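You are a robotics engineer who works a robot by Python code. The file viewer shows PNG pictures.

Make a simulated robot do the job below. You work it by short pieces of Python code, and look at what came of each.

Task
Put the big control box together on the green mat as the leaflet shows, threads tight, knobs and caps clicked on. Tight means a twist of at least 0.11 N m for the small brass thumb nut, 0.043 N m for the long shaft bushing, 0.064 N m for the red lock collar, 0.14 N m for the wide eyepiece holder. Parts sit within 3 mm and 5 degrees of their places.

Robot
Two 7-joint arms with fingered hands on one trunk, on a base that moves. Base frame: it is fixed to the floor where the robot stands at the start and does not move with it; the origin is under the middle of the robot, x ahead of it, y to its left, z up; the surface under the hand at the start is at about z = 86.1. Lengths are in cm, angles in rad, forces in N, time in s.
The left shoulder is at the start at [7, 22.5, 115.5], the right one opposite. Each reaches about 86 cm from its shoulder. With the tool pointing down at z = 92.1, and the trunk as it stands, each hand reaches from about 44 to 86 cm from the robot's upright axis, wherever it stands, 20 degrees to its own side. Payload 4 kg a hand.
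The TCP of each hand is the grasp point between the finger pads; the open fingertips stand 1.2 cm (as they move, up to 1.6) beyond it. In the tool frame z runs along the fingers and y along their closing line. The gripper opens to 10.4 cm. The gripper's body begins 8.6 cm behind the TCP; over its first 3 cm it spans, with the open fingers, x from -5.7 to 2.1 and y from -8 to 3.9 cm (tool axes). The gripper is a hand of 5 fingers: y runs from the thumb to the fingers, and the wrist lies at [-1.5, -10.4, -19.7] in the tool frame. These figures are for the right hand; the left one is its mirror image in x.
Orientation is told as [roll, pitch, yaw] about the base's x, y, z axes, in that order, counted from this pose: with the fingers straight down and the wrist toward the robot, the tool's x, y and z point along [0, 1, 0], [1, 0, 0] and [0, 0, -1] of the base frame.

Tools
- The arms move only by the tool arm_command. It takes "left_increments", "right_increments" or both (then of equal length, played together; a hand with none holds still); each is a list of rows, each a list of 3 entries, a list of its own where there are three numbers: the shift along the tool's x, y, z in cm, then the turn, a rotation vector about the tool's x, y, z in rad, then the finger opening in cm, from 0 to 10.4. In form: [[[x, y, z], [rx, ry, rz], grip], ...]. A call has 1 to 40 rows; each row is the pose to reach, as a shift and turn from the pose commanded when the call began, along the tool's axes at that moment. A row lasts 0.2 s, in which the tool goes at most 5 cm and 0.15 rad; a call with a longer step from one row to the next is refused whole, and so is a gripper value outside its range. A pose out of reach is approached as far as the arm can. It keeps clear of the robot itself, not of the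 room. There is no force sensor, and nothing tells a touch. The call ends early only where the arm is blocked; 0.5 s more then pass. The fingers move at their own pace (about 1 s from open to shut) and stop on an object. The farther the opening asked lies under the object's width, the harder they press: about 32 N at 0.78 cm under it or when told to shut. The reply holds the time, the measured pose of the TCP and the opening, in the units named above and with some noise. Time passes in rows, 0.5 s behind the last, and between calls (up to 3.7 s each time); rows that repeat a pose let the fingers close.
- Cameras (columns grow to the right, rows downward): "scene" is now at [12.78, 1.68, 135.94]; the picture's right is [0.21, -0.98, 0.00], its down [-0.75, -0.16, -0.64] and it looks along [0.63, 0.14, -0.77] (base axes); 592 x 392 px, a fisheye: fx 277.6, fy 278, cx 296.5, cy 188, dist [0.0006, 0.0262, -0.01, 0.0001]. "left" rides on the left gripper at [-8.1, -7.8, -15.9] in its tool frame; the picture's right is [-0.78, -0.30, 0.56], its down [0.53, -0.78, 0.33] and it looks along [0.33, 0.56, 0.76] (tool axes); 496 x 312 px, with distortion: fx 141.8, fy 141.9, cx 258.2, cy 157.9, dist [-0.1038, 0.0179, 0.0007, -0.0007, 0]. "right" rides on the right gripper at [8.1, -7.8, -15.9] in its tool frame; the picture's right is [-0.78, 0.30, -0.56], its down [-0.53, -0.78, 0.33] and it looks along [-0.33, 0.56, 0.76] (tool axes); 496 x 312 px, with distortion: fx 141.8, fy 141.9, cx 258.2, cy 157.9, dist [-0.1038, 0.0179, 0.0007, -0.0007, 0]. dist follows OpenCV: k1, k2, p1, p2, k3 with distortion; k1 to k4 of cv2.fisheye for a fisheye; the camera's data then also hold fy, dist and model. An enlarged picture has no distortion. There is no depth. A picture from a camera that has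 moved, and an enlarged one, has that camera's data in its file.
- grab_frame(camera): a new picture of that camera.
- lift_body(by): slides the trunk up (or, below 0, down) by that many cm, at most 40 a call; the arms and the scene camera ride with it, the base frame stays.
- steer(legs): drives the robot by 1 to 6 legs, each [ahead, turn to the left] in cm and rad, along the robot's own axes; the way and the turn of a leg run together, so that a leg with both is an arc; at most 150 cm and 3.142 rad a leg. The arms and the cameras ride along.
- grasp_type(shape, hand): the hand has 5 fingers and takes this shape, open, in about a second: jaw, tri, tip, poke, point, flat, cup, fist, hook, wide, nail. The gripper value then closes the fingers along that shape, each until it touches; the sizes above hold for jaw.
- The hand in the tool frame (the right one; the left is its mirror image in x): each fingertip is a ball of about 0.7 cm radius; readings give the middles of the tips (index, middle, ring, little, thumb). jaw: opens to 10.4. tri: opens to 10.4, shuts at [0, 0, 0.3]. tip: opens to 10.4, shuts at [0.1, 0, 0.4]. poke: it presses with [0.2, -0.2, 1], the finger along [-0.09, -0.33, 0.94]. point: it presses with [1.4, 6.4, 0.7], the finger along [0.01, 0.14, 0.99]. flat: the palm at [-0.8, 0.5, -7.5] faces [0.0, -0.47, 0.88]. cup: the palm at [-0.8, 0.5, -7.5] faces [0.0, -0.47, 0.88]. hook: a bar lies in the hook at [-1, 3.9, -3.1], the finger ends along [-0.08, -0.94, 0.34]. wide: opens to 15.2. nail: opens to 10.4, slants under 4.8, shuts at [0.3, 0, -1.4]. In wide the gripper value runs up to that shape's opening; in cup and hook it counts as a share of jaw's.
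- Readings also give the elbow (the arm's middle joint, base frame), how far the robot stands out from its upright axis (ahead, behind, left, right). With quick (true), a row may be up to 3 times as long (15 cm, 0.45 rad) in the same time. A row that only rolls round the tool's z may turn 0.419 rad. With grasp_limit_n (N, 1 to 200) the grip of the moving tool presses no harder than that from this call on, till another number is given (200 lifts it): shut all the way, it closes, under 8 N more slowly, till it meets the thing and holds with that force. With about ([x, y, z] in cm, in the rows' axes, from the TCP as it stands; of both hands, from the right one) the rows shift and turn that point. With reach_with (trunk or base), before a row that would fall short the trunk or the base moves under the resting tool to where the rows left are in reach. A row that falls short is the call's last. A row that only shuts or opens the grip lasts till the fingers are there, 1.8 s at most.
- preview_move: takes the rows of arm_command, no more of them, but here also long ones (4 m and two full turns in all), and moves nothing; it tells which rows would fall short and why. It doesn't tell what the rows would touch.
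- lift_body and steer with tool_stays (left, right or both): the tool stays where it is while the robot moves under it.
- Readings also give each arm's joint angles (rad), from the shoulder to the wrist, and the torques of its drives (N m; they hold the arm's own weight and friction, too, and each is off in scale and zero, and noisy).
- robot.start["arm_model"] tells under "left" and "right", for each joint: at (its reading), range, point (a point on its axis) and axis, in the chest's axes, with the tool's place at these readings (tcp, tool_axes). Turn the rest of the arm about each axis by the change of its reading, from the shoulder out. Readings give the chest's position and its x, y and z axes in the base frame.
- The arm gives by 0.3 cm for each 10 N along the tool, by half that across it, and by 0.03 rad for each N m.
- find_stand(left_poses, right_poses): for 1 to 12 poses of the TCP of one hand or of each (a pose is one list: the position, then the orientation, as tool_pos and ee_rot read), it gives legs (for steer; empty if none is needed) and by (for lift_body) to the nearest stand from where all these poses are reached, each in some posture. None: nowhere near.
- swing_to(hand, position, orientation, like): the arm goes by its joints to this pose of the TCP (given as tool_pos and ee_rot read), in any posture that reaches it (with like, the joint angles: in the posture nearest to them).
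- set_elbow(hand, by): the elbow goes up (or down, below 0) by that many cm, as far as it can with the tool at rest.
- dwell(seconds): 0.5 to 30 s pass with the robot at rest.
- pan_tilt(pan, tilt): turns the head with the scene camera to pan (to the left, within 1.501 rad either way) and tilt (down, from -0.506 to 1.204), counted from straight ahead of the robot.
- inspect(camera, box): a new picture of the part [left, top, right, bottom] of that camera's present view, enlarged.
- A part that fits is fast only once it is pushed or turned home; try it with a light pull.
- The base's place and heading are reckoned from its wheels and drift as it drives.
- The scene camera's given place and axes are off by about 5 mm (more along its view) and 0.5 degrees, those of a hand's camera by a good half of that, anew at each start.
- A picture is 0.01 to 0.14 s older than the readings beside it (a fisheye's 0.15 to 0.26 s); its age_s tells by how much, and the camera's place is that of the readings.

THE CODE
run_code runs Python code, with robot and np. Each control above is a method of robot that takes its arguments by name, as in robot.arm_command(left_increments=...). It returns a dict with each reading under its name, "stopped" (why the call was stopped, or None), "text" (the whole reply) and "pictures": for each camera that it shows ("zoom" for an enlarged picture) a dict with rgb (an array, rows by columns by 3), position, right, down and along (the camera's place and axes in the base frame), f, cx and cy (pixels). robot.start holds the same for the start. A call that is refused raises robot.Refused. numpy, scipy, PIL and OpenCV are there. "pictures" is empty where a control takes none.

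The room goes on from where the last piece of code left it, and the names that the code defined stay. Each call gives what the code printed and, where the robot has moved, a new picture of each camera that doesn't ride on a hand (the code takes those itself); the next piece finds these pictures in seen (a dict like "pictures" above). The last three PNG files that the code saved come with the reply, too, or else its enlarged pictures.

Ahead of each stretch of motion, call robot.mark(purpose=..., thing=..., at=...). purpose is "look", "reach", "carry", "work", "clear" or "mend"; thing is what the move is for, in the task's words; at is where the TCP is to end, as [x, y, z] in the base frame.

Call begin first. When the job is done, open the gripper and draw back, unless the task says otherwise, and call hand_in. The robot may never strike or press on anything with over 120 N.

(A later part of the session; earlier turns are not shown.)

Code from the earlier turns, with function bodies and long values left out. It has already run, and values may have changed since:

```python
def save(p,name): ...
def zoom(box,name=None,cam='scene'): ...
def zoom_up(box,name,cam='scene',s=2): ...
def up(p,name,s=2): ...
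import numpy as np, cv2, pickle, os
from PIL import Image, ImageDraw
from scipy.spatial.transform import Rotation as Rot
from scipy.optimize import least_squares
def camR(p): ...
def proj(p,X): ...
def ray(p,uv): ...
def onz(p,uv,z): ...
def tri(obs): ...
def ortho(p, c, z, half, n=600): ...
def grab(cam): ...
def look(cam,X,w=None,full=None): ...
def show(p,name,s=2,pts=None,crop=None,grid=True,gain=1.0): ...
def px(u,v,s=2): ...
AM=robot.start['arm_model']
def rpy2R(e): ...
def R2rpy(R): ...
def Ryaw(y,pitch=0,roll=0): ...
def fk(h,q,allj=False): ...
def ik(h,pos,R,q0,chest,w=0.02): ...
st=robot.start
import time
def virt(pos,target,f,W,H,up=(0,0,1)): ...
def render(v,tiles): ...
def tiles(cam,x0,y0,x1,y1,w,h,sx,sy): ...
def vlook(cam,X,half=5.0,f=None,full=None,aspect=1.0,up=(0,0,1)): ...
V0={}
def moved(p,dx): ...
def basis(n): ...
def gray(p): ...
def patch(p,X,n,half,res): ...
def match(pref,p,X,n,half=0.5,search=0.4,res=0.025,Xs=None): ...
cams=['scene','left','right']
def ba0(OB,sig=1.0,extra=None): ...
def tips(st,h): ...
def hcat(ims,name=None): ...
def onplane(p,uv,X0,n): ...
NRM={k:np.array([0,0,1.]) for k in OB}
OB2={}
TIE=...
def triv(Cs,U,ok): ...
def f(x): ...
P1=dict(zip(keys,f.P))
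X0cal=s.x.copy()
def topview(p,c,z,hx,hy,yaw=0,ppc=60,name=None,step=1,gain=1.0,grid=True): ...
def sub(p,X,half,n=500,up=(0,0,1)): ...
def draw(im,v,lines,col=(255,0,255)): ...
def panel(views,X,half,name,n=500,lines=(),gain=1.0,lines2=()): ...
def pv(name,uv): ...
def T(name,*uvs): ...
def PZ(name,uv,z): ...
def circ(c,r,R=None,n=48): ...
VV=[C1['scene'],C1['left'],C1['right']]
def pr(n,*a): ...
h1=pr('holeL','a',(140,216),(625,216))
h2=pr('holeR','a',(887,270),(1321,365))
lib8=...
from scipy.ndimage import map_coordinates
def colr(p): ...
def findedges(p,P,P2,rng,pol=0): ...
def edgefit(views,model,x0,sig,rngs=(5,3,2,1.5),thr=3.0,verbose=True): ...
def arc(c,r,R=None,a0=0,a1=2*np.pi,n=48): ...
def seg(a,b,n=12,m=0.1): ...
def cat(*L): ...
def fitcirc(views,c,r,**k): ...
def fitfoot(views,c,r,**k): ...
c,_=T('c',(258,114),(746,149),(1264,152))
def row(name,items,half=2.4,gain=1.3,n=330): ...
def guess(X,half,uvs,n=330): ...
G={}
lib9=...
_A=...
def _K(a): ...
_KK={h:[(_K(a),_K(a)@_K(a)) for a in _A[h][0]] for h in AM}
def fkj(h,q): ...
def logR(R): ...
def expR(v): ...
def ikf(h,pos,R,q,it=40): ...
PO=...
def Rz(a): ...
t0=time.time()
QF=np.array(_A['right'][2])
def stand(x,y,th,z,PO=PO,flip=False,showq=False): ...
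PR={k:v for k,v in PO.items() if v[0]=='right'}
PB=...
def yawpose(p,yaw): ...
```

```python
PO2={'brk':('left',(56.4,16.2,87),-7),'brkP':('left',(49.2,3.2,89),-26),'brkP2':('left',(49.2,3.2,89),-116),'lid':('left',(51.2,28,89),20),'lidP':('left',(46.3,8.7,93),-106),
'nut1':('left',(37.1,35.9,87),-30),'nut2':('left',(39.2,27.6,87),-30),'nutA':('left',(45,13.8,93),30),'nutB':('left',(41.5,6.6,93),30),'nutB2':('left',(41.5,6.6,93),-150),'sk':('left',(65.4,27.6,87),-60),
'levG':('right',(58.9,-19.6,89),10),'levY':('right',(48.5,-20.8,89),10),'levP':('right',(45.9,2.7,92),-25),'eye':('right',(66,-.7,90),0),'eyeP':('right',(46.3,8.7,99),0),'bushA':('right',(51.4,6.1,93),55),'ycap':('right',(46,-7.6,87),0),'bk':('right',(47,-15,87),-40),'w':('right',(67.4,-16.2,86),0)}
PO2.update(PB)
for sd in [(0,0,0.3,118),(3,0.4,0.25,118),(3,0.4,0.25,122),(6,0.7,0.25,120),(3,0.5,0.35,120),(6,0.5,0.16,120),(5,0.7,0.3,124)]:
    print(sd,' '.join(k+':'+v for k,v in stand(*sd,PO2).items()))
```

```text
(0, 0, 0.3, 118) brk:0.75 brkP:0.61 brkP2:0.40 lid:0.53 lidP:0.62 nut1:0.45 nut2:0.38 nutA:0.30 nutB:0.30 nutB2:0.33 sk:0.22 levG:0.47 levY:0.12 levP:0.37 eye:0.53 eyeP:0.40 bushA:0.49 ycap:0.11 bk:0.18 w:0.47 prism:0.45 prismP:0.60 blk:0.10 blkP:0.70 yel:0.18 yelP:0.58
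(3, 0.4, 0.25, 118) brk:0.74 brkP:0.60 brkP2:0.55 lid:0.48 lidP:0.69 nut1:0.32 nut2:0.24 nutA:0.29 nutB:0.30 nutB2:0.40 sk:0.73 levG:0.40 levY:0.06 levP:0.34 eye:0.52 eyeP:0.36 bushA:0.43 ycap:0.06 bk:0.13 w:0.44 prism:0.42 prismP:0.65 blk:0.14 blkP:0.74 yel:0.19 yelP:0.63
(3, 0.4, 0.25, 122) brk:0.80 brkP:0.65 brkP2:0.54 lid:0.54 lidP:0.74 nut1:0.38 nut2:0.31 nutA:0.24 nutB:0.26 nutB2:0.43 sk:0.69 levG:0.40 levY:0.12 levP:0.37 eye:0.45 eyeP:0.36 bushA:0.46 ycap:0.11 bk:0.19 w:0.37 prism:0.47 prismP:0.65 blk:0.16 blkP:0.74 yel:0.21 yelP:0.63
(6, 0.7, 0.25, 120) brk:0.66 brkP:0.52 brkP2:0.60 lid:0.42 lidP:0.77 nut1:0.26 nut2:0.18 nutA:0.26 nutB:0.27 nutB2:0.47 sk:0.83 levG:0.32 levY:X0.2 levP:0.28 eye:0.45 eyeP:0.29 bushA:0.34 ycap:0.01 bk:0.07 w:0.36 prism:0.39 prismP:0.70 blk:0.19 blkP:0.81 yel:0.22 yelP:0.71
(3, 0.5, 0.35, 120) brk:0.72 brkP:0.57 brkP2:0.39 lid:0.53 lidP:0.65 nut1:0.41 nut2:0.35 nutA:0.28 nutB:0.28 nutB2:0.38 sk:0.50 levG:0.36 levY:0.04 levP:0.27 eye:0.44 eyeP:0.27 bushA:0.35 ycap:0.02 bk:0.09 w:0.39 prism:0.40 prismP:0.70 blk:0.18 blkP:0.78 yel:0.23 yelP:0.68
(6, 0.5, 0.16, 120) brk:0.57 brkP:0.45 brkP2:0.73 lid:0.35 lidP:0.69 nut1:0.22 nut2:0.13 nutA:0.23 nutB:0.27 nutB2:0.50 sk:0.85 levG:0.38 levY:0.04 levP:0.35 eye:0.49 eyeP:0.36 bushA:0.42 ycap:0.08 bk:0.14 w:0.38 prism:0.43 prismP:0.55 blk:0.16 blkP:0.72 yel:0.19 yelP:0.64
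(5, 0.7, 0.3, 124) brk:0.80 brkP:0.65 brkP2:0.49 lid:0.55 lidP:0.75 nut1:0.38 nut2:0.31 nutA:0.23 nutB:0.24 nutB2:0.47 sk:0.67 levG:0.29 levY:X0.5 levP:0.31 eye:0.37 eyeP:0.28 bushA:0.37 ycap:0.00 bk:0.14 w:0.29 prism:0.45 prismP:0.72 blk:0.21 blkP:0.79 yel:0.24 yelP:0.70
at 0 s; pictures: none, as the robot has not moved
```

```python
lib10=r'''
LOG=[]
def rec(r):
    global ST
    if 'left_tool_pos' in r: ST={k:v for k,v in r.items() if k!='pictures'}; LOG.append(ST)
    if r.get('stopped'): print('STOPPED:',r['stopped'])
    return r
def plan(p0,way,v=4.0,w=0.13,acc=0.34,rnd=2.0,vend=None):
    """p0, way: [x,y,z,roll,pitch,yaw,grip]; smooth rows through the way points"""
    W=np.array([p0]+list(way),float)
    def cost(d): return max(np.linalg.norm(d[:3])/v,np.linalg.norm(d[3:6])/w,abs(d[6])/3.0,1e-6)
    pts=[W[0]]
    for i in range(1,len(W)-1):
        a,b=W[i-1]-W[i],W[i+1]-W[i]
        fa=min(0.5,rnd/v/cost(a)*1.0); fb=min(0.5,rnd/v/cost(b)*1.0)
        for t in np.linspace(0,1,12): pts.append(W[i]+(1-t)**2*fa*a+t*t*fb*b)
    pts.append(W[-1]); pts=np.array(pts)
    s=np.r_[0,np.cumsum([cost(d) for d in np.diff(pts,axis=0)])]; Ls=s[-1]
    n=1
    while True:
        k=np.arange(1,n+1); st=np.minimum(1,np.minimum(k*acc,(n+1-k)*acc*(vend or 1)))
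        if st.sum()>=Ls: break
        n+=1
    ss=np.cumsum(st)/st.sum()*Ls
    return np.stack([np.interp(ss,s,pts[:,j]) for j in range(7)],1)
def rows_of(p0,P):
    Ra=rpy2R(p0[3:6])
    return [[[float(a) for a in Ra.T@(p[:3]-p0[:3])],[float(a) for a in Rot.from_matrix(Ra.T@rpy2R(p[3:6])).as_rotvec()],float(np.clip(p[6],0,15.2))] for p in P]
CMD={}
def play(PP,preview=False,**kw):
    """PP: {hand: rows of absolute poses}"""
    n=max(len(P) for P in PP.values()); PP={h:np.vstack([P]+[P[-1]]*(n-len(P))) for h,P in PP.items()}
    if preview:
        idx=np.unique(np.round(np.linspace(0,n-1,min(n,40))).astype(int))
        return robot.preview_move(**{h+'_increments':rows_of(CMD[h],P[idx]) for h,P in PP.items()})['text']
    for i in range(0,n,40):
        r=rec(robot.arm_command(**{h+'_increments':rows_of(CMD[h],P[i:i+40]) for h,P in PP.items()},**kw))
        for h,P in PP.items(): CMD[h]=P[i:i+40][-1].copy()
        if r.get('stopped'): print(r['text']); raise RuntimeError('stopped')
    return r
def pose(p,yaw,grip,roll=0,pitch=0): return np.r_[p,np.radians([roll,pitch,yaw]),grip]
def go(h,*way,preview=False,kw={},**k):
    return play({h:plan(CMD[h],way,**k)},preview,**kw)
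def rel(h,d=(0,0,0),yaw=0,grip=None,base=None):
    p=(CMD[h] if base is None else base).copy(); p[:3]+=d; p[5]+=np.radians(yaw)
    if grip is not None: p[6]=grip
    return p
def mark(purpose,thing,at): robot.mark(purpose=purpose,thing=thing,at=[round(float(a),1) for a in at[:3]])
def stat(h):
    print(h,'t',ST['time_s'],'pos',ST[h+'_tool_pos'],'rot',ST[h+'_ee_rot'],'gap',ST[h+'_finger_gap'],'| cmd',CMD[h][:3].round(2),np.degrees(CMD[h][3:6]).round(1),CMD[h][6].round(2)); print('   q',ST[h+'_joint angles'],'tips',ST[h+'_fingertips'],'chest',ST['chest position'])
'''
open('lib10.py','w').write(lib10); exec(lib10)
mark('reach','orange bracket',[45.8,35.1,121.2])
r=rec(robot.steer(legs=[[3,0.25]])); print(r['text'])
r=rec(robot.grasp_type(shape='tip',hand='left')); print(r['text'])
for c in cams: p=grab(c); print(c,p['position'],np.round(p['along'],4).tolist(),np.round(p['right'],4).tolist())
```

```text
time_s: 1.7
left_tool_pos: [45.37, 35.78, 121.33]
left_ee_rot: [0.001, 0.003, 0.266]
left_finger_gap: 10.35
left_shape: jaw
left_fingertips: [[-0.55, 5.83, 0.26], [1.16, 5.87, 0.4], [2.82, 5.98, -0.06], [4.24, 5.67, -1.89], [-0.02, -5.9, 0.2]]
left_joint angles: [1.651, 0.777, -0.787, 1.859, 1.265, -2.011, 0.857]
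left_joint torques: [20.33, -0.26, 7.76, -0.65, -0.58, 0.33, 0.06]
left_elbow: [21.65, 51.96, 118.9]
right_tool_pos: [53.6, -4.33, 119.56]
right_ee_rot: [0.0, 0.0, 0.264]
right_finger_gap: 10.36
right_shape: jaw
right_fingertips: [[0.62, 5.78, 0.29], [-1.08, 5.9, 0.43], [-2.79, 5.92, -0.01], [-4.29, 5.71, -1.84], [0.01, -5.94, 0.18]]
right_joint angles: [1.703, 0.731, -0.892, 1.977, -1.815, 1.995, -2.077]
right_joint torques: [11.3, -2.76, 4.95, 0.51, -0.38, -0.09, 0.18]
right_elbow: [45.6, -33.01, 120.24]
trunk travel left (down, up): [-65.0, 29.0]
robot x, y, heading: [3.37, 0.54, 0.266]
stands out: [57.8, 27.0, 52.8, 51.1]
chest position: [3.07, 0.4, 115.49]
chest axes: [[0.9652, 0.2614, -0.0002], [-0.2614, 0.9652, -0.0006], [0.0, 0.0006, 1.0]]
head pan, tilt: [0.211, 0.871]
time_s: 2.6
left_tool_pos: [45.31, 35.66, 121.27]
left_ee_rot: [0.001, 0.003, 0.266]
left_finger_gap: 10.17
left_shape: tip
left_fingertips: [[0.04, 5.59, 0.3], [0.9, -0.33, -4.3], [2.5, -0.76, -5.05], [3.61, -0.9, -5.55], [-0.02, -5.9, 0.2]]
left_joint angles: [1.651, 0.777, -0.787, 1.859, 1.265, -2.011, 0.857]
left_joint torques: [20.42, -0.47, 7.62, -0.76, -0.59, 0.27, 0.02]
left_elbow: [21.65, 51.96, 118.9]
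right_tool_pos: [53.65, -4.52, 119.55]
right_ee_rot: [0.0, 0.0, 0.263]
right_finger_gap: 10.36
right_shape: jaw
right_fingertips: [[0.62, 5.78, 0.29], [-1.08, 5.9, 0.43], [-2.79, 5.92, -0.01], [-4.29, 5.71, -1.84], [0.01, -5.94, 0.18]]
right_joint angles: [1.703, 0.731, -0.894, 1.977, -1.815, 1.995, -2.077]
right_joint torques: [11.73, -2.87, 4.74, 0.02, -0.35, -0.1, 0.17]
right_elbow: [45.45, -32.9, 120.07]
trunk travel left (down, up): [-65.0, 29.0]
robot x, y, heading: [3.36, 0.54, 0.266]
stands out: [56.7, 27.0, 52.7, 51.1]
chest position: [2.97, 0.38, 115.4]
chest axes: [[0.9652, 0.2614, -0.0001], [-0.2614, 0.9652, 0.0], [0.0001, 0.0, 1.0]]
head pan, tilt: [0.211, 0.871]
scene [ 14.9    5.33 135.95] [0.5718, 0.2951, -0.7655] [0.4586, -0.8887, -0.0001]
left [ 40.05  25.72 137.16] [0.4477, 0.4684, -0.7616] [-0.0833, -0.8262, -0.5571]
right [ 44.23   1.12 135.5 ] [0.6239, -0.1769, -0.7612] [0.4891, -0.6713, 0.5569]
at 3 s; pictures: scene
```

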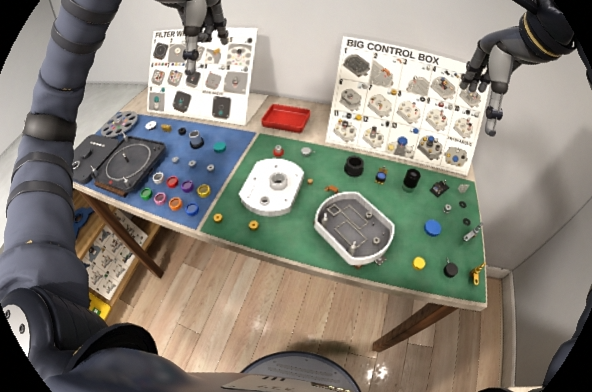

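```python
lib11=r'''
from scipy.sparse import lil_matrix
from scipy.optimize import least_squares
def calv(v,m=None,res=True):
    """view with the mount correction (camera axes) and, for the first stand, the stand's shift"""
    m=MNT[v['cam']] if m is None else m; Rr=camR(v['raw']); b=v.get('orig',v)
    q=moved(b,np.r_[Rr@m[:3],Rr@m[3:]])
    if v.get('epoch',1)==0:
        Rw=Rz(EP0[2]); q['position']=Rw@q['position']+[EP0[0],EP0[1],0]; q['right'],q['down'],q['along']=(Rw@camR(q)).T
    if res and v.get('res') is not None: q=moved(q,v['res'])
    q['orig']=b; q['res']=v.get('res')
    return q
def pnp(c,obs,sig=(.3,.006)):
    ks=list(obs); X=np.array([FP[k] for k in ks]); U=np.array([obs[k] for k in ks]); S=np.r_[[sig[0]]*3,[sig[1]]*3]
    cc={k:c[k] for k in ('position','right','down','along','f','cx','cy')}
    s=least_squares(lambda x:np.r_[((proj(moved(cc,x),X)-U)/0.5).ravel(),x/S],np.zeros(6),x_scale=S,loss='cauchy',f_scale=2)
    return s.x,dict(zip(ks,np.linalg.norm(proj(moved(cc,s.x),X)-U,axis=1)))
def matchall(c,search,thr=0.85,keys=None):
    obs={}; H,W=c['rgb'].shape[:2]; gray(c)
    for k in (keys or FP):
        if k in GONE: continue
        X=FP[k]; n=NRM[k]; d=c['position']-X
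        if (X-c['position'])@c['along']<3 or d@n/np.linalg.norm(d)<0.4: continue
        uv=proj(c,X)
        if not(15<uv[0]<W-15 and 15<uv[1]<H-15): continue
        # reference: the first-stand view that looks from the nearest direction
        best=max([i for i in range(NREF) if k in VIEWS[i]['obs']],key=lambda i:(REF[i]['position']-X)@d/np.linalg.norm(REF[i]['position']-X))
        lf=k.startswith('lf')
        m,sc=match(REF[best],c,X,n,0.9 if lf else 0.55,search,0.04 if lf else 0.025)
        if sc>thr: obs[k]=m
    return obs
def register(v,search=0.5,add=True,quiet=False):
    c=calv(v); obs=matchall(c,search)
    if len(obs)<3: print('too few',len(obs)); return c
    x,e=pnp(c,obs); c2=moved(c,x); obs=matchall(c2,0.15); x,e=pnp(c,obs)
    lim=max(1.2,0.06*c['f']/np.median([np.linalg.norm(FP[k]-c['position']) for k in obs]))
    obs={k:u for k,u in obs.items() if e[k]<lim}
    if not quiet: print(v['cam'],len(obs),'features',sum(not k.startswith('lf') for k in obs),'near; dx',x[:3].round(2),'mrad',(x[3:]*1e3).round(1),'median px',np.median([e[k] for k in obs]).round(2))
    v['obs']=obs
    if add and len(obs)>=4: VIEWS.append({k:a for k,a in v.items() if k not in('rgb','g','c')})
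    return moved(c,x)
def bundle(sp=0.03,sr=0.0006,verbose=True):
    global EP0,REF
    keys=list(FP); ki={k:i for i,k in enumerate(keys)}; nv=len(VIEWS); n0=21+6*nv
    x0=np.r_[MNT['scene'],MNT['left'],MNT['right'],EP0,np.concatenate([v['res'] if v.get('res') is not None else np.zeros(6) for v in VIEWS]),np.array([FP[k] for k in keys]).ravel()]
    B=[{k:v[k] for k in ('position','right','down','along','f','cx','cy')} for v in VIEWS]
    RR=[camR(v['raw']) for v in VIEWS]; RB=[camR(b) for b in B]
    I=[np.array([ki[k] for k in v['obs']]) for v in VIEWS]; U=[np.array(list(v['obs'].values())) for v in VIEWS]
    SG=[np.maximum(0.4,0.012*v['f']/np.linalg.norm(np.array([FP[k] for k in v['obs']])-v['position'],axis=1))[:,None] for v in VIEWS]
    flat=[[ki[k] for k in keys if k[:3] in g] for g in (('mat',),('wid','nar'),('lid',))]
    def cam(x,i):
        v=VIEWS[i]; m=x[6*cams.index(v['cam']):][:6]; p=v['position']+RR[i]@m[:3]; R=expR(RR[i]@m[3:])@RB[i]
        if v.get('epoch',1)==0: Rw=Rz(x[20]); p=Rw@p+[x[18],x[19],0]; R=Rw@R
        r=x[21+6*i:27+6*i]; return p+r[:3],expR(r[3:])@R
    def rv(x,i,P):
        p,R=cam(x,i); c=(P[I[i]]-p)@R; b=B[i]
        return ((b['f']*c[:,:2]/c[:,2:]+[b['cx'],b['cy']]-U[i])/SG[i]).ravel()
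    def rest(x):
        P=x[n0:].reshape(-1,3)
        r=[x[:18]/np.r_[[.6]*3,[.009]*3,[.35]*3,[.006]*3,[.35]*3,[.006]*3],x[18:21]/[.5,.5,.01],x[21:n0]/np.tile([sp]*3+[sr]*3,nv)]
        for g,sg in zip(flat,(.06,.025,.025)): z=P[g,2]; r.append((z-z.mean())/sg)
        for c,v,uv,X in TIE:
            m=x[6*cams.index(c):][:6]; Rr=camR(v['raw']); q=moved({k:v[k] for k in B[0]},np.r_[Rr@m[:3],Rr@m[3:]]); r.append((proj(q,X)-uv)/q['f']*np.linalg.norm(X-q['position'])/0.15)
        return np.concatenate(r)
    x=x0.copy()
    for it in range(6):
        P=x[n0:].reshape(-1,3); Hh=np.zeros((len(x),len(x))); g=np.zeros(len(x)); med=[]
        for i in range(nv):
            r=rv(x,i,P); w=np.repeat(1/(1+(r.reshape(-1,2)**2).sum(1)/6),2); med.append(np.sqrt(np.mean(r**2*w)))
            ci=6*cams.index(VIEWS[i]['cam']); cols=list(range(ci,ci+6))+[18,19,20]+list(range(21+6*i,27+6*i)); J=np.zeros((len(r),len(cols)+3*len(I[i])))
            for j,cx in enumerate(cols): y=x.copy(); y[cx]+=1e-6; J[:,j]=(rv(y,i,P)-r)/1e-6
            for a in range(3):
                Q=P.copy(); Q[:,a]+=1e-5; d=(rv(x,i,Q)-r)/1e-5; J[np.arange(len(r)),len(cols)+3*(np.arange(len(r))//2)+a]=d
            cols=np.r_[cols,(n0+3*I[i][:,None]+np.arange(3)).ravel()]
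            Hh[np.ix_(cols,cols)]+=J.T@(J*w[:,None]); g[cols]+=J.T@(r*w)
        r=rest(x); J=np.zeros((len(r),len(x)))
        for cx in list(range(21))+[n0+3*k+2 for gg in flat for k in gg]: y=x.copy(); y[cx]+=1e-6; J[:,cx]=(rest(y)-r)/1e-6
        J[np.arange(21,n0),np.arange(21,n0)]=1/np.tile([sp]*3+[sr]*3,nv)
        Hh+=J.T@J+1e-4*np.eye(len(x)); g+=J.T@r
        x=x-np.linalg.solve(Hh,g)
    for i,c in enumerate(cams): MNT[c]=x[6*i:6*i+6].copy()
    EP0=x[18:21].copy()
    for i,v in enumerate(VIEWS): v['res']=x[21+6*i:27+6*i].copy()
    for k,p in zip(keys,x[n0:].reshape(-1,3)): FP[k]=p.copy()
    for i in range(NREF): REF[i]=calv(dict(REFRAW[i],res=VIEWS[i]['res'])); gray(REF[i])
    if verbose:
        sd=np.sqrt(np.diag(np.linalg.inv(Hh)))
        for i,c in enumerate(cams): print(c,MNT[c][:3].round(2),(MNT[c][3:]*1e3).round(1),'+-',sd[6*i:6*i+3].round(2),(sd[6*i+3:6*i+6]*1e3).round(1))
        print('EP0',EP0.round(4).tolist(),'fit',np.round(med,1)); print('view res',[ (round(float(np.linalg.norm(v['res'][:3])),2),round(float(np.linalg.norm(v['res'][3:]))*1e3,1)) for v in VIEWS])
        print('bossG',FP['bossG'],'+-',sd[n0+3*ki['bossG']:][:3].round(2),'mat z',np.mean([FP[k][2] for k in keys if k[:3]=='mat']).round(2),'ties',r[-2*len(TIE):].round(1))
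'''
open('lib11.py','w').write(lib11); exec(lib11)
MNT={c:np.r_[camR(V0[c]['raw']).T@X0cal[6*i:6*i+3],camR(V0[c]['raw']).T@X0cal[6*i+3:6*i+6]] for i,c in enumerate(cams)}
EP0=np.zeros(3); FP={k:v.copy() for k,v in P1.items()}; GONE=set(); NREF=3
REFRAW=[dict(V0[c],epoch=0) for c in cams]
VIEWS=[dict({k:a for k,a in REFRAW[i].items() if k not in('rgb','g','c')},obs={k:o[c] for k,o in OB2.items() if c in o}) for i,c in enumerate(cams)]
REF=[calv(v) for v in REFRAW]
V1={'scene':vlook('scene',[58,8,88],28,aspect=1.5),'left':vlook('left',[56,12,88],25,aspect=1.4,up=(1,0,0)),'right':vlook('right',[58,4,88],25,aspect=1.4,up=(1,0,0))}
for c in cams: register(V1[c],0.8)
bundle()
```

```text
scene 66 features 23 near; dx [ 0.04 -0.05 -0.03] mrad [ 0.6  0.  -4.1] median px 0.12
left 58 features 22 near; dx [0.21 0.13 0.04] mrad [-1.3 -0.5 -4.1] median px 0.15
right 57 features 22 near; dx [ 0.02 -0.03 -0.15] mrad [ 0.4 -0.6 -5.6] median px 0.23
scene [ 0.6  -0.4  -0.83] [ 6.  -2.4  7. ] +- [0.14 0.09 0.1 ] [1.3 2.  2. ]
left [-0.09  0.21 -0.5 ] [-1.   3.5 -1.9] +- [0.09 0.07 0.12] [1.9 1.5 2. ]
right [-0.23  0.    0.36] [-4.1  2.9  1.3] +- [0.09 0.07 0.12] [1.8 1.5 2. ]
EP0 [-0.0026, -0.1382, 0.0043] fit [0.4 0.4 0.3 0.3 0.3 0.4]
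view res [(0.05, 0.1), (0.04, 0.7), (0.05, 0.6), (0.05, 0.1), (0.05, 0.7), (0.05, 0.6)]
bossG [45.97  2.78 89.13] +- [0.13 0.08 0.24] mat z 85.81 ties [-0.2 -0.3 -0.  -0.6 -0.2 -0.4 -0.2  0.4 -0.   0.1  0.2  0.4 -0.1  0.2  0.1  0.4  0.6 -0.2 -0.2 -0.3]
at 3 s; pictures: 210_zoom.png, 211_zoom.png, 212_zoom.png
```

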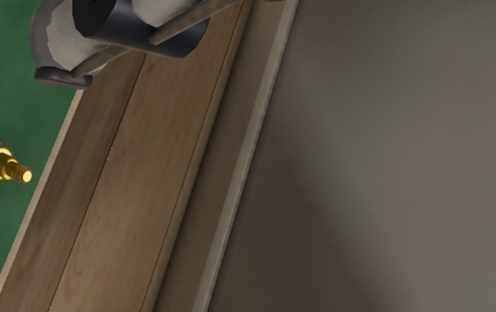

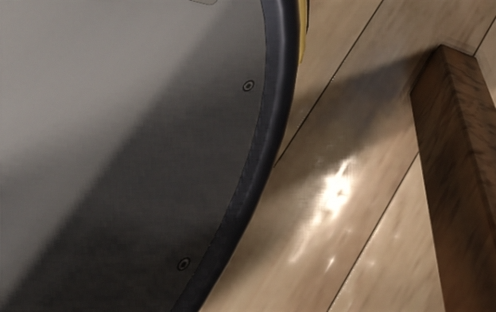

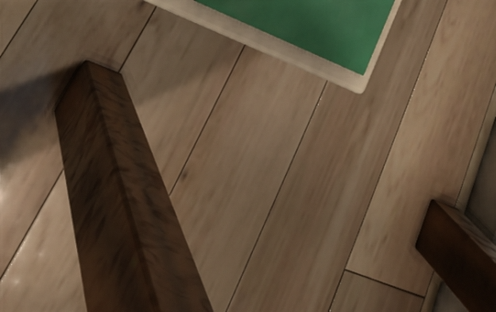

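```python
for h in ('left','right'):
    CMD[h]=np.r_[np.mean([l[h+'_tool_pos'] for l in LOG[-2:]],0),0,0,0.2645,10.4]
PAIR={'left':[(st,V0['left']['raw']),(ST,V1['left']['raw'])],'right':[(st,V0['right']['raw']),(ST,V1['right']['raw'])]}
def W(X):  # first-stand coordinates (as measured with C1) to the present ones
    ks=[k for k in P1 if not k.startswith('lf')]; A=np.array([P1[k] for k in ks]);B=np.array([FP[k] for k in ks])
    a,b=A.mean(0),B.mean(0); U_,S_,Vt=np.linalg.svd((B-b).T@(A-a)); Rw=U_@np.diag([1,1,np.linalg.det(U_@Vt)])@Vt; sc=np.sqrt(((B-b)**2).sum()/((A-a)**2).sum())
    return (np.asarray(X,float)-a)@Rw.T*sc+b
bc=W((h1+h2)/2); byaw=np.degrees(np.arctan2(*(W(h2)-W(h1))[1::-1])); print(bc,byaw)
tgt=pose([bc[0],bc[1],95],byaw,3.4)
print(go('left',tgt,preview=True))
mark('reach','orange bracket',tgt)
go('left',tgt); stat('left')
```

```text
[56.27 16.33 86.04] -96.46046790650193
every row is in reach
left fingertips at the last pose, as now bent (base frame): [[55.7, 10.7, 94.7], [57.2, 16.5, 99.3], [58.9, 16.7, 100.0], [60.0, 16.8, 100.5], [57.0, 22.2, 94.8]]
left t 6.5 pos [56.14, 16.26, 94.78] rot [-0.001, 0.002, -1.69] gap 3.28 | cmd [56.27 16.33 95.  ] [  0.    0.  -96.5] 3.4
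   q [1.272, 0.291, -1.058, 1.201, 1.724, -1.564, -1.096] tips [[0.0, 2.38, 0.39], [0.9, -0.37, -4.71], [2.54, -0.58, -5.58], [3.59, -0.73, -6.18], [0.02, -2.43, 0.38]] chest [3.08, 0.29, 115.74]
at 6 s; pictures: scene
```

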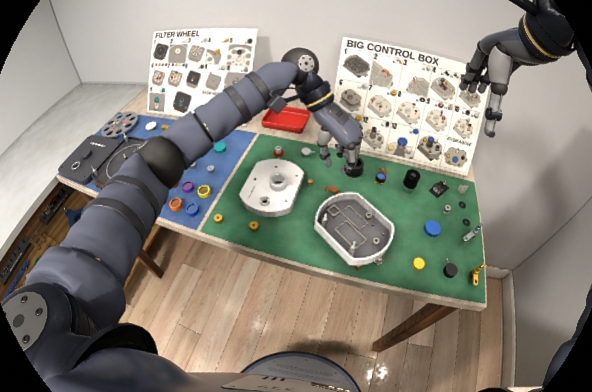

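```python
def snap(cam,X,half,aspect=1.0,search=0.5,add=True,**k):
    v=vlook(cam,X,half,aspect=aspect,**k)
    if cam!='scene': PAIR[cam].append((ST,v['raw']))
    c=register(v,search,add); c['obs']=v.get('obs'); c['st']=ST
    return c
cl=snap('left',[54,13,88],14,1.2); cs_=snap('scene',[56,12,93],14,1.3); cr=snap('right',[56,12,91],14,1.3)
bundle()
tl=tips(ST,'left')
show(cl,'a.png',1,tl);show(cs_,'b.png',1,tl);show(cr,'c.png',1.3,tl)
for s_,raw in PAIR['left']: print(rpy2R(s_['left_ee_rot']).T@(raw['position']-s_['left_tool_pos']), (rpy2R(s_['left_ee_rot']).T@camR(raw)).round(4)[:,[0,2]].T.ravel().tolist())
```

```text
left 11 features 11 near; dx [-0.31  0.27 -0.23] mrad [-3.   0.1  0.1] median px 0.35
scene 30 features 13 near; dx [-0.07 -0.05 -0.03] mrad [ 0.1 -0.8 -0. ] median px 0.1
right 17 features 13 near; dx [-0.05 -0.05 -0.1 ] mrad [ 1.2 -1.  -0.3] median px 0.23
scene [ 0.84 -0.43 -0.67] [ 7.6 -3.8  4.6] +- [0.1  0.06 0.06] [1.  1.7 1.6]
left [ 0.14  0.13 -0.55] [-1.3  1.6 -4.6] +- [0.05 0.05 0.06] [1.7 1.2 1.6]
right [-0.2   0.03  0.46] [-1.3  3.1 -0.1] +- [0.06 0.05 0.07] [1.5 1.4 1.7]
EP0 [0.087, -0.0462, 0.0042] fit [0.3 0.4 0.3 0.3 0.3 0.4 0.4 0.2 0.4]
view res [(0.05, 0.2), (0.04, 0.8), (0.06, 0.7), (0.04, 0.2), (0.05, 0.8), (0.04, 0.5), (0.03, 0.2), (0.03, 0.5), (0.02, 0.1)]
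bossG [46.1   2.73 89.4 ] +- [0.05 0.04 0.09] mat z 86.11 ties [-1.2 -0.4 -1.  -0.7 -1.2 -0.5 -0.1  0.8  0.2  0.5  0.3  0.9 -0.9 -0.7 -0.7 -0.6  0.8  0.   0.   0. ]
[ -8.08  -7.61 -15.91] [-0.7764, -0.2955, 0.5566, 0.3339, 0.5561, 0.761]
[ -8.19  -7.74 -15.88] [-0.7758, -0.2959, 0.5572, 0.3335, 0.5574, 0.7603]
[ -7.86  -7.73 -16.07] [-0.7765, -0.2944, 0.5571, 0.3347, 0.5563, 0.7606]
at 6 s; pictures: a.png, b.png, c.png
```

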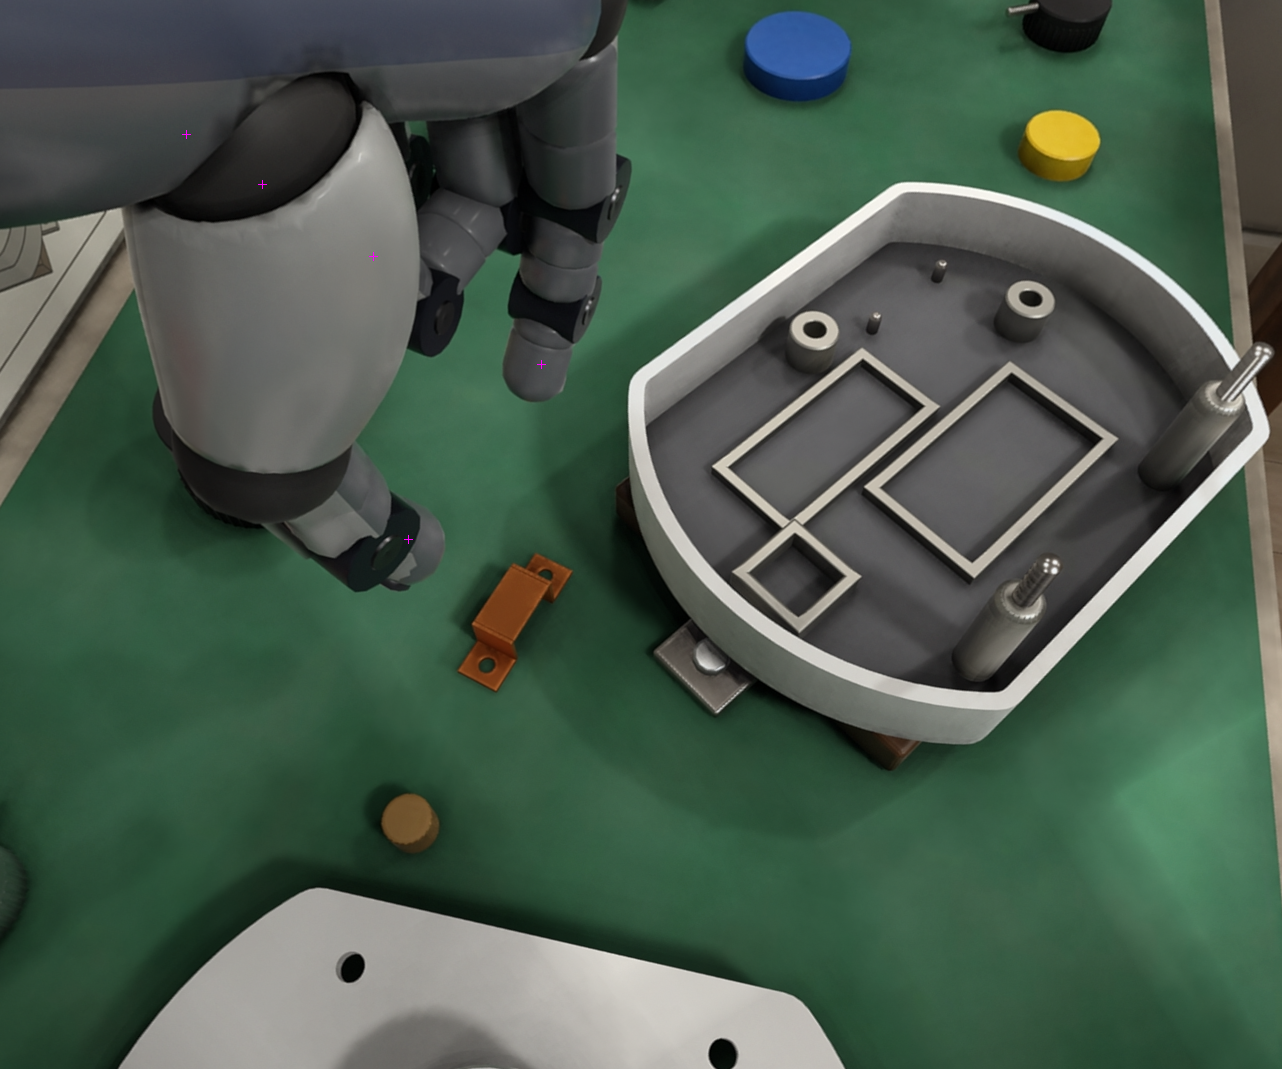

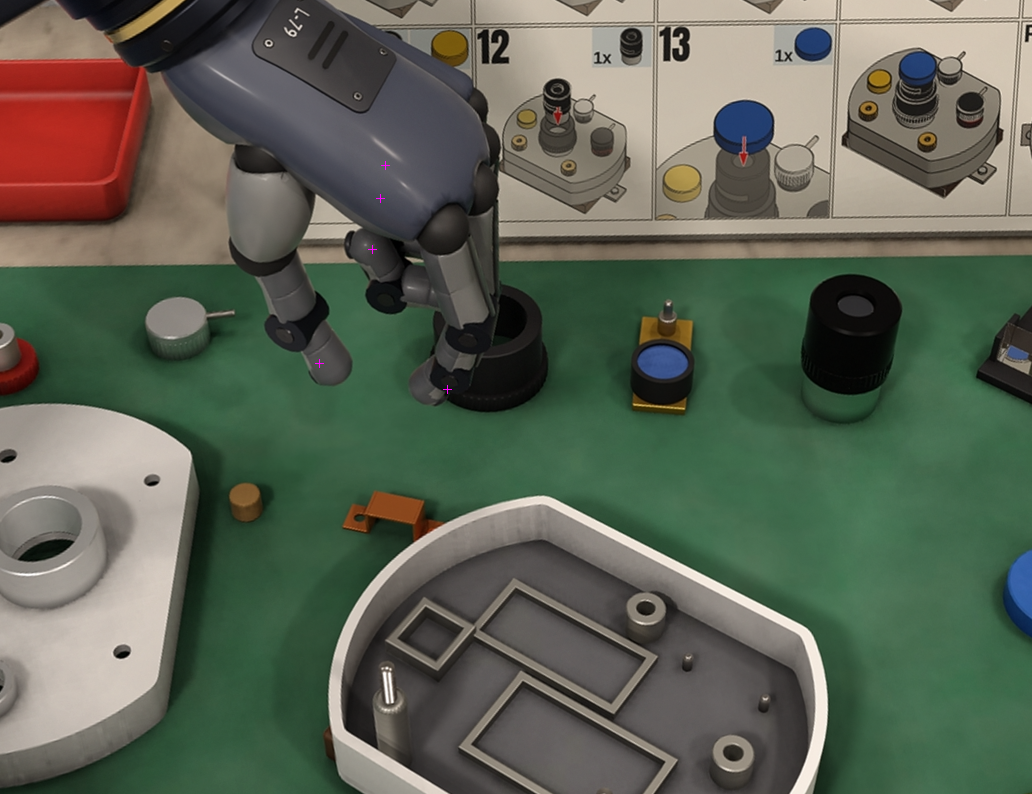

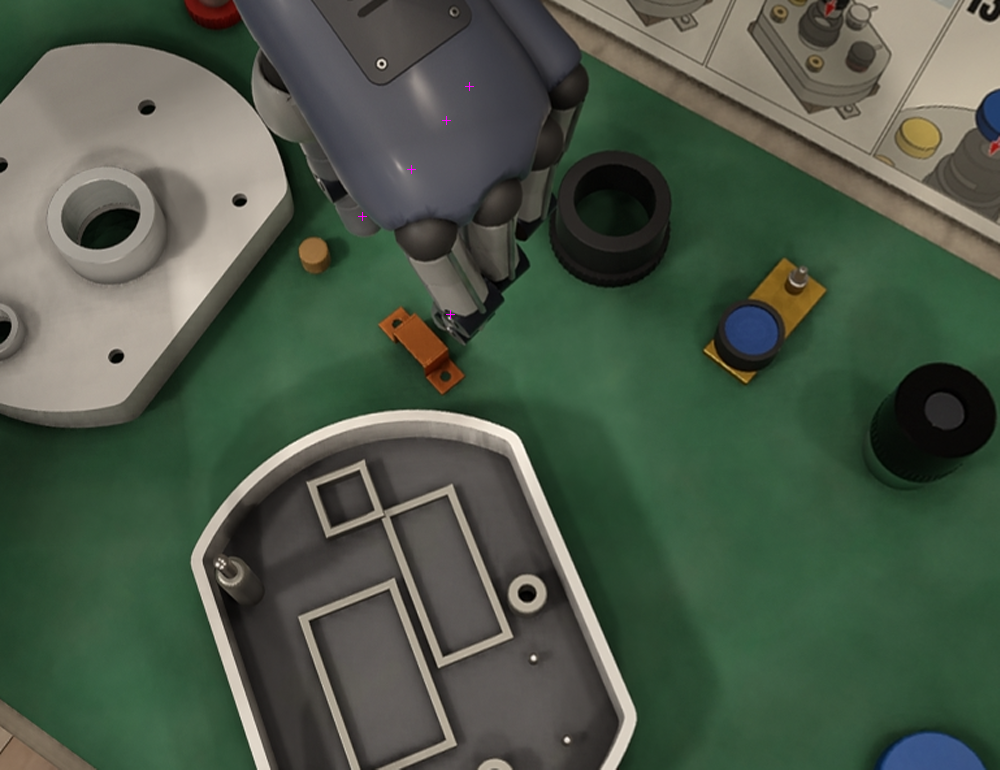

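```python
def fresh(c,search=0.15):
    v=dict(c['orig']); v['res']=None; return register(v,search,add=False,quiet=True)
cl,cs_,cr=[fresh(c) for c in (cl,cs_,cr)]
def ball(v,X,r=0.72):
    d=np.asarray(X)-v['position']; a,b=basis(d); return circ(X,r,np.array([a,b,d/np.linalg.norm(d)]).T)
ims=[]
for v in (cl,cs_):
    ims.append(panel([v],np.array(ST['left_tool_pos'])+[0,0,1.5],5,None,700,lines=[ball(v,tl[0]),ball(v,tl[4])],gain=1.5))
hcat(ims,'a.png');
```

```text
at 6 s; pictures: a.png
```

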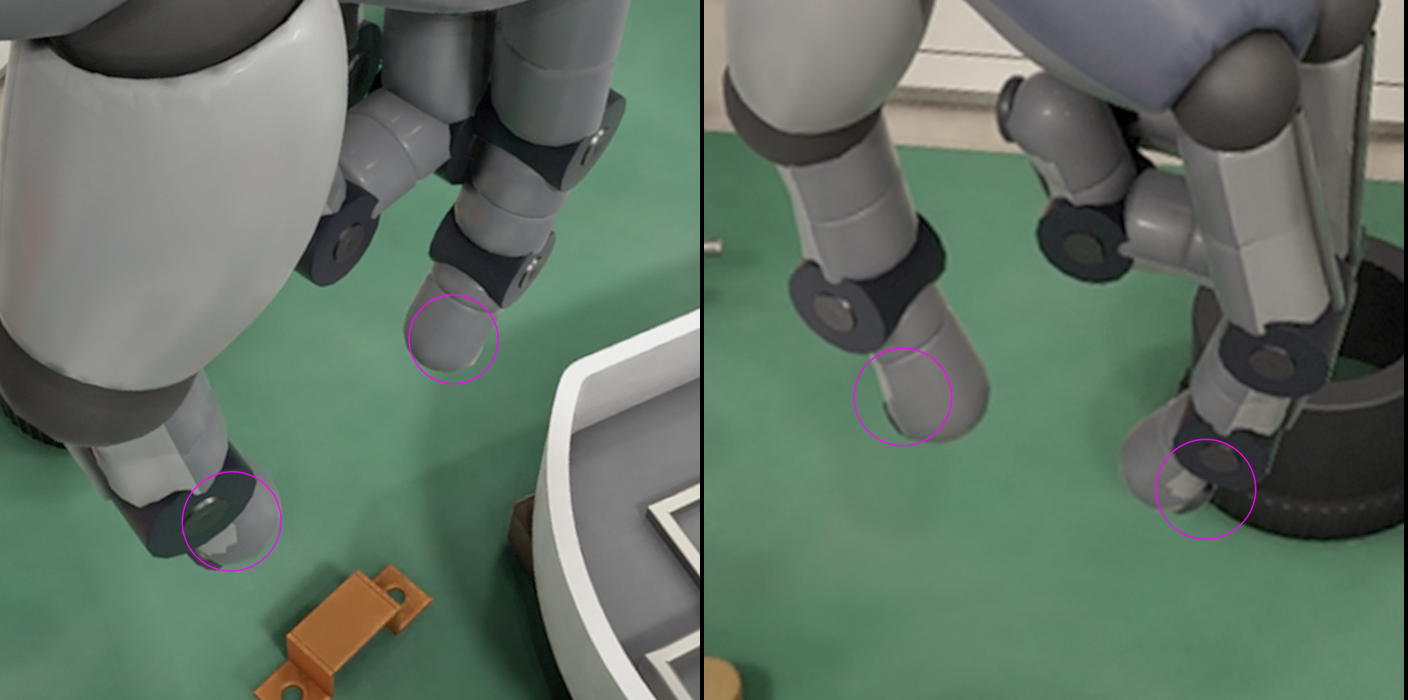

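```python
r=robot.preview_move(left_increments=[[[0,0,0],[0,0,0],3.4]]); print(r['text'],r.keys())
c2=snap('scene',ST['left_tool_pos'],8,add=False); c3=snap('left',ST['left_tool_pos'],6,add=False)
print(grab('scene')['age_s'],grab('left')['age_s'],c2['raw']['position'],c3['raw']['position'],cl['raw']['position'])
ims=[]
for v in (c3,c2):
    ims.append(panel([v],np.array(ST['left_tool_pos'])+[0,0,1.5],5,None,700,lines=[ball(v,tl[0]),ball(v,tl[4])],gain=1.5))
hcat(ims,'a.png');
print(open('now.json').read()[:1500])
```

```text
every row is in reach
left fingertips at the last pose, as now bent (base frame): [[56.0, 13.9, 94.6], [57.2, 16.6, 99.7], [58.9, 16.7, 100.5], [60.0, 16.7, 101.2], [56.6, 18.7, 94.7]] dict_keys(['stopped', 'text', 'every row is in reach', 'left fingertips at the last pose, as now bent (base frame)', 'pictures'])
too few 2
too few 1
0.224 0.029 [ 14.93   5.32 136.12] [ 49.27  24.84 110.87] [ 49.27  24.84 110.87]
{"scene": "pics/215_scene"}
at 6 s; pictures: scene, a.png
```

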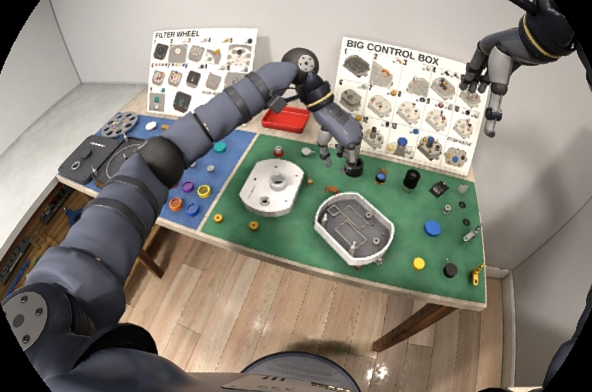

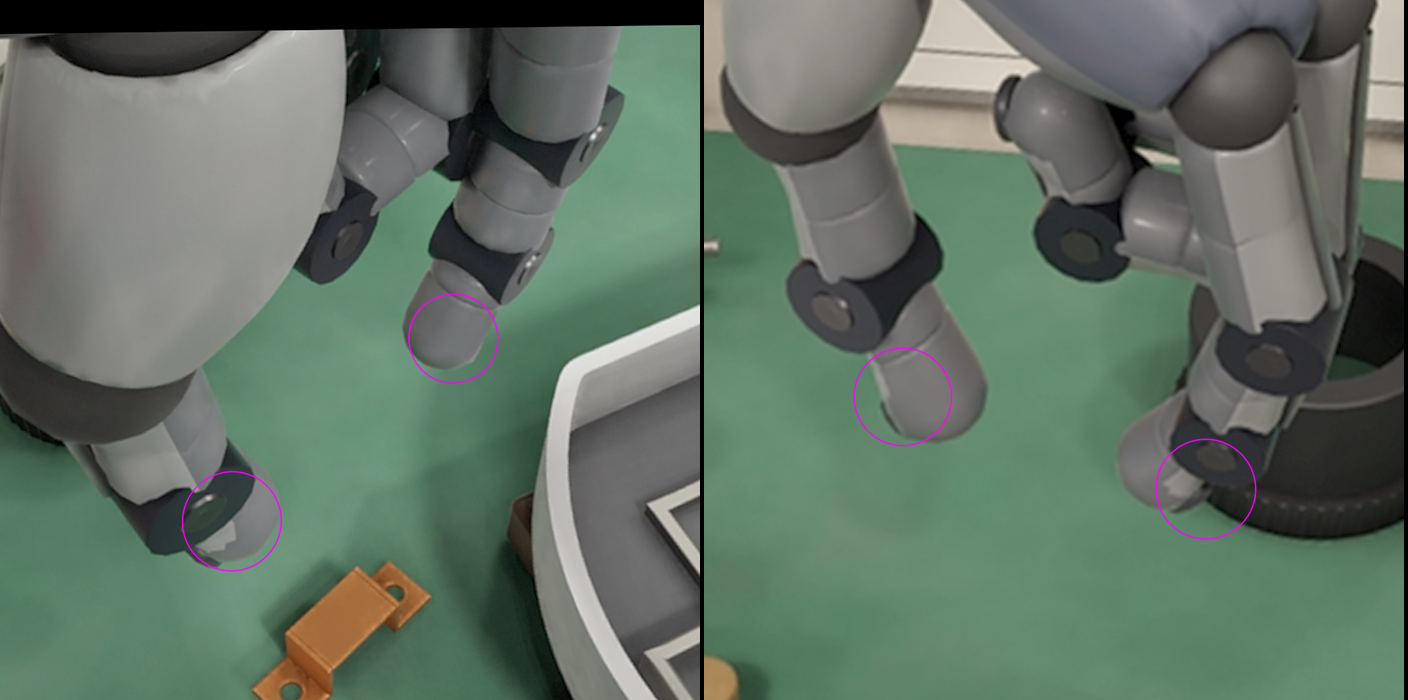

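```python
v=sub(c2,np.array(ST['left_tool_pos'])+[0,0,1.5],5,700); Rt=rpy2R(ST['left_ee_rot']); tp=np.array(ST['left_tool_pos'])
for n,uv,x in [('thumb tip',(936,388),0),('thumb IP',(832,311),-1.05),('thumb MCP',(800,95),0),('idx tip',(1165,462),0),('DIP',(1213,456),-.8),('PIP',(1268,358),-.95),('MCP',(1238,90),-.3),('mid DIP',(1082,245),0.3)]:
    X=onplane(v,np.array([uv[0]-704,uv[1]],float),tp+Rt[:,0]*x,Rt[:,0]); print(n,Rt.T@(X-tp))
# box frame and model
du=(FP['wideBR']-FP['wideBL'])+(FP['wideFR']-FP['wideFL'])+(FP['narBR']-FP['narBL']); BYAW=np.arctan2(du[0],-du[1]); print(np.degrees(BYAW))
RB=np.array([[np.sin(BYAW),-np.cos(BYAW),0],[np.cos(BYAW),np.sin(BYAW),0],[0,0,1]]).T
VA=[REF[0],REF[1],REF[2],cl,cs_,cr]
def rim(x,i,p):
    c=x[:3]; a=np.arcsin(x[4]/x[3])-0.08; b=np.arcsin((x[4]-x[5])/(x[3]-x[5]))-0.08
    return cat(arc(c,x[3],RB,-a,a,20),arc(c,x[3],RB,np.pi-a,np.pi+a,20),arc(c,x[3]-x[5],RB,-b,b,20),arc(c,x[3]-x[5],RB,np.pi-b,np.pi+b,20),
      *[seg(c+RB@[-4.5,s*w,0],c+RB@[4.5,s*w,0],15) for s in(1,-1) for w in (x[4],x[4]-x[5])])
x=edgefit(VA,rim,[47.5,8.1,90.4,8.15,6.2,0.4],[.3,.3,.3,.2,.2,.1],rngs=(8,4,2,1.5)); print(x)
BO=x[:3].copy()
def tobox(X): return (np.asarray(X)-BO)@RB
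def frombox(b): return np.asarray(b,float)@RB.T+BO
for k in FP:
    if k[:3] in('bos','wid','nar','sqB','sqF'): print(k,tobox(FP[k]))
panel([cs_,cl,cr],frombox([3.5,3.85,-2]),2.6,'a.png',gain=1.5)
panel([cs_,cl,cr],[56.3,16.3,86.6],2.6,'b.png',gain=1.2);
```

```text
thumb tip [ 0.   -1.87 -0.02]
thumb IP [-1.05 -2.98 -2.07]
thumb MCP [-0.   -3.85 -4.98]
idx tip [-0.    1.75  0.09]
DIP [-0.8   2.76 -1.17]
PIP [-0.95  3.55 -3.5 ]
MCP [-0.3   2.72 -7.46]
mid DIP [ 0.3   0.3  -3.37]
-25.5765344097273
  fit: [('139/140', 0.13), ('120/140', 0.23), ('139/140', 0.13), ('129/140', 0.31), ('96/140', 0.16), ('97/140', 0.23)]
[47.51  8.02 90.22  8.2   6.21  0.42]
bossY [-0.01  4.41 -0.83]
bossG [ 5.38  1.02 -0.82]
wideFL [-2.43 -3.42 -1.62]
wideBL [-2.44  0.26 -1.62]
wideBR [ 3.83  0.23 -1.62]
wideFR [ 3.84 -3.39 -1.62]
narBL [-4.92  3.41 -1.64]
narBR [ 1.1   3.41 -1.65]
narFR [ 1.14  0.58 -1.64]
sqBL [-6.9   0.71 -1.33]
sqFL [-6.92 -1.53 -1.35]
sqFR [-4.66 -1.49 -1.33]
at 6 s; pictures: a.png, b.png
```

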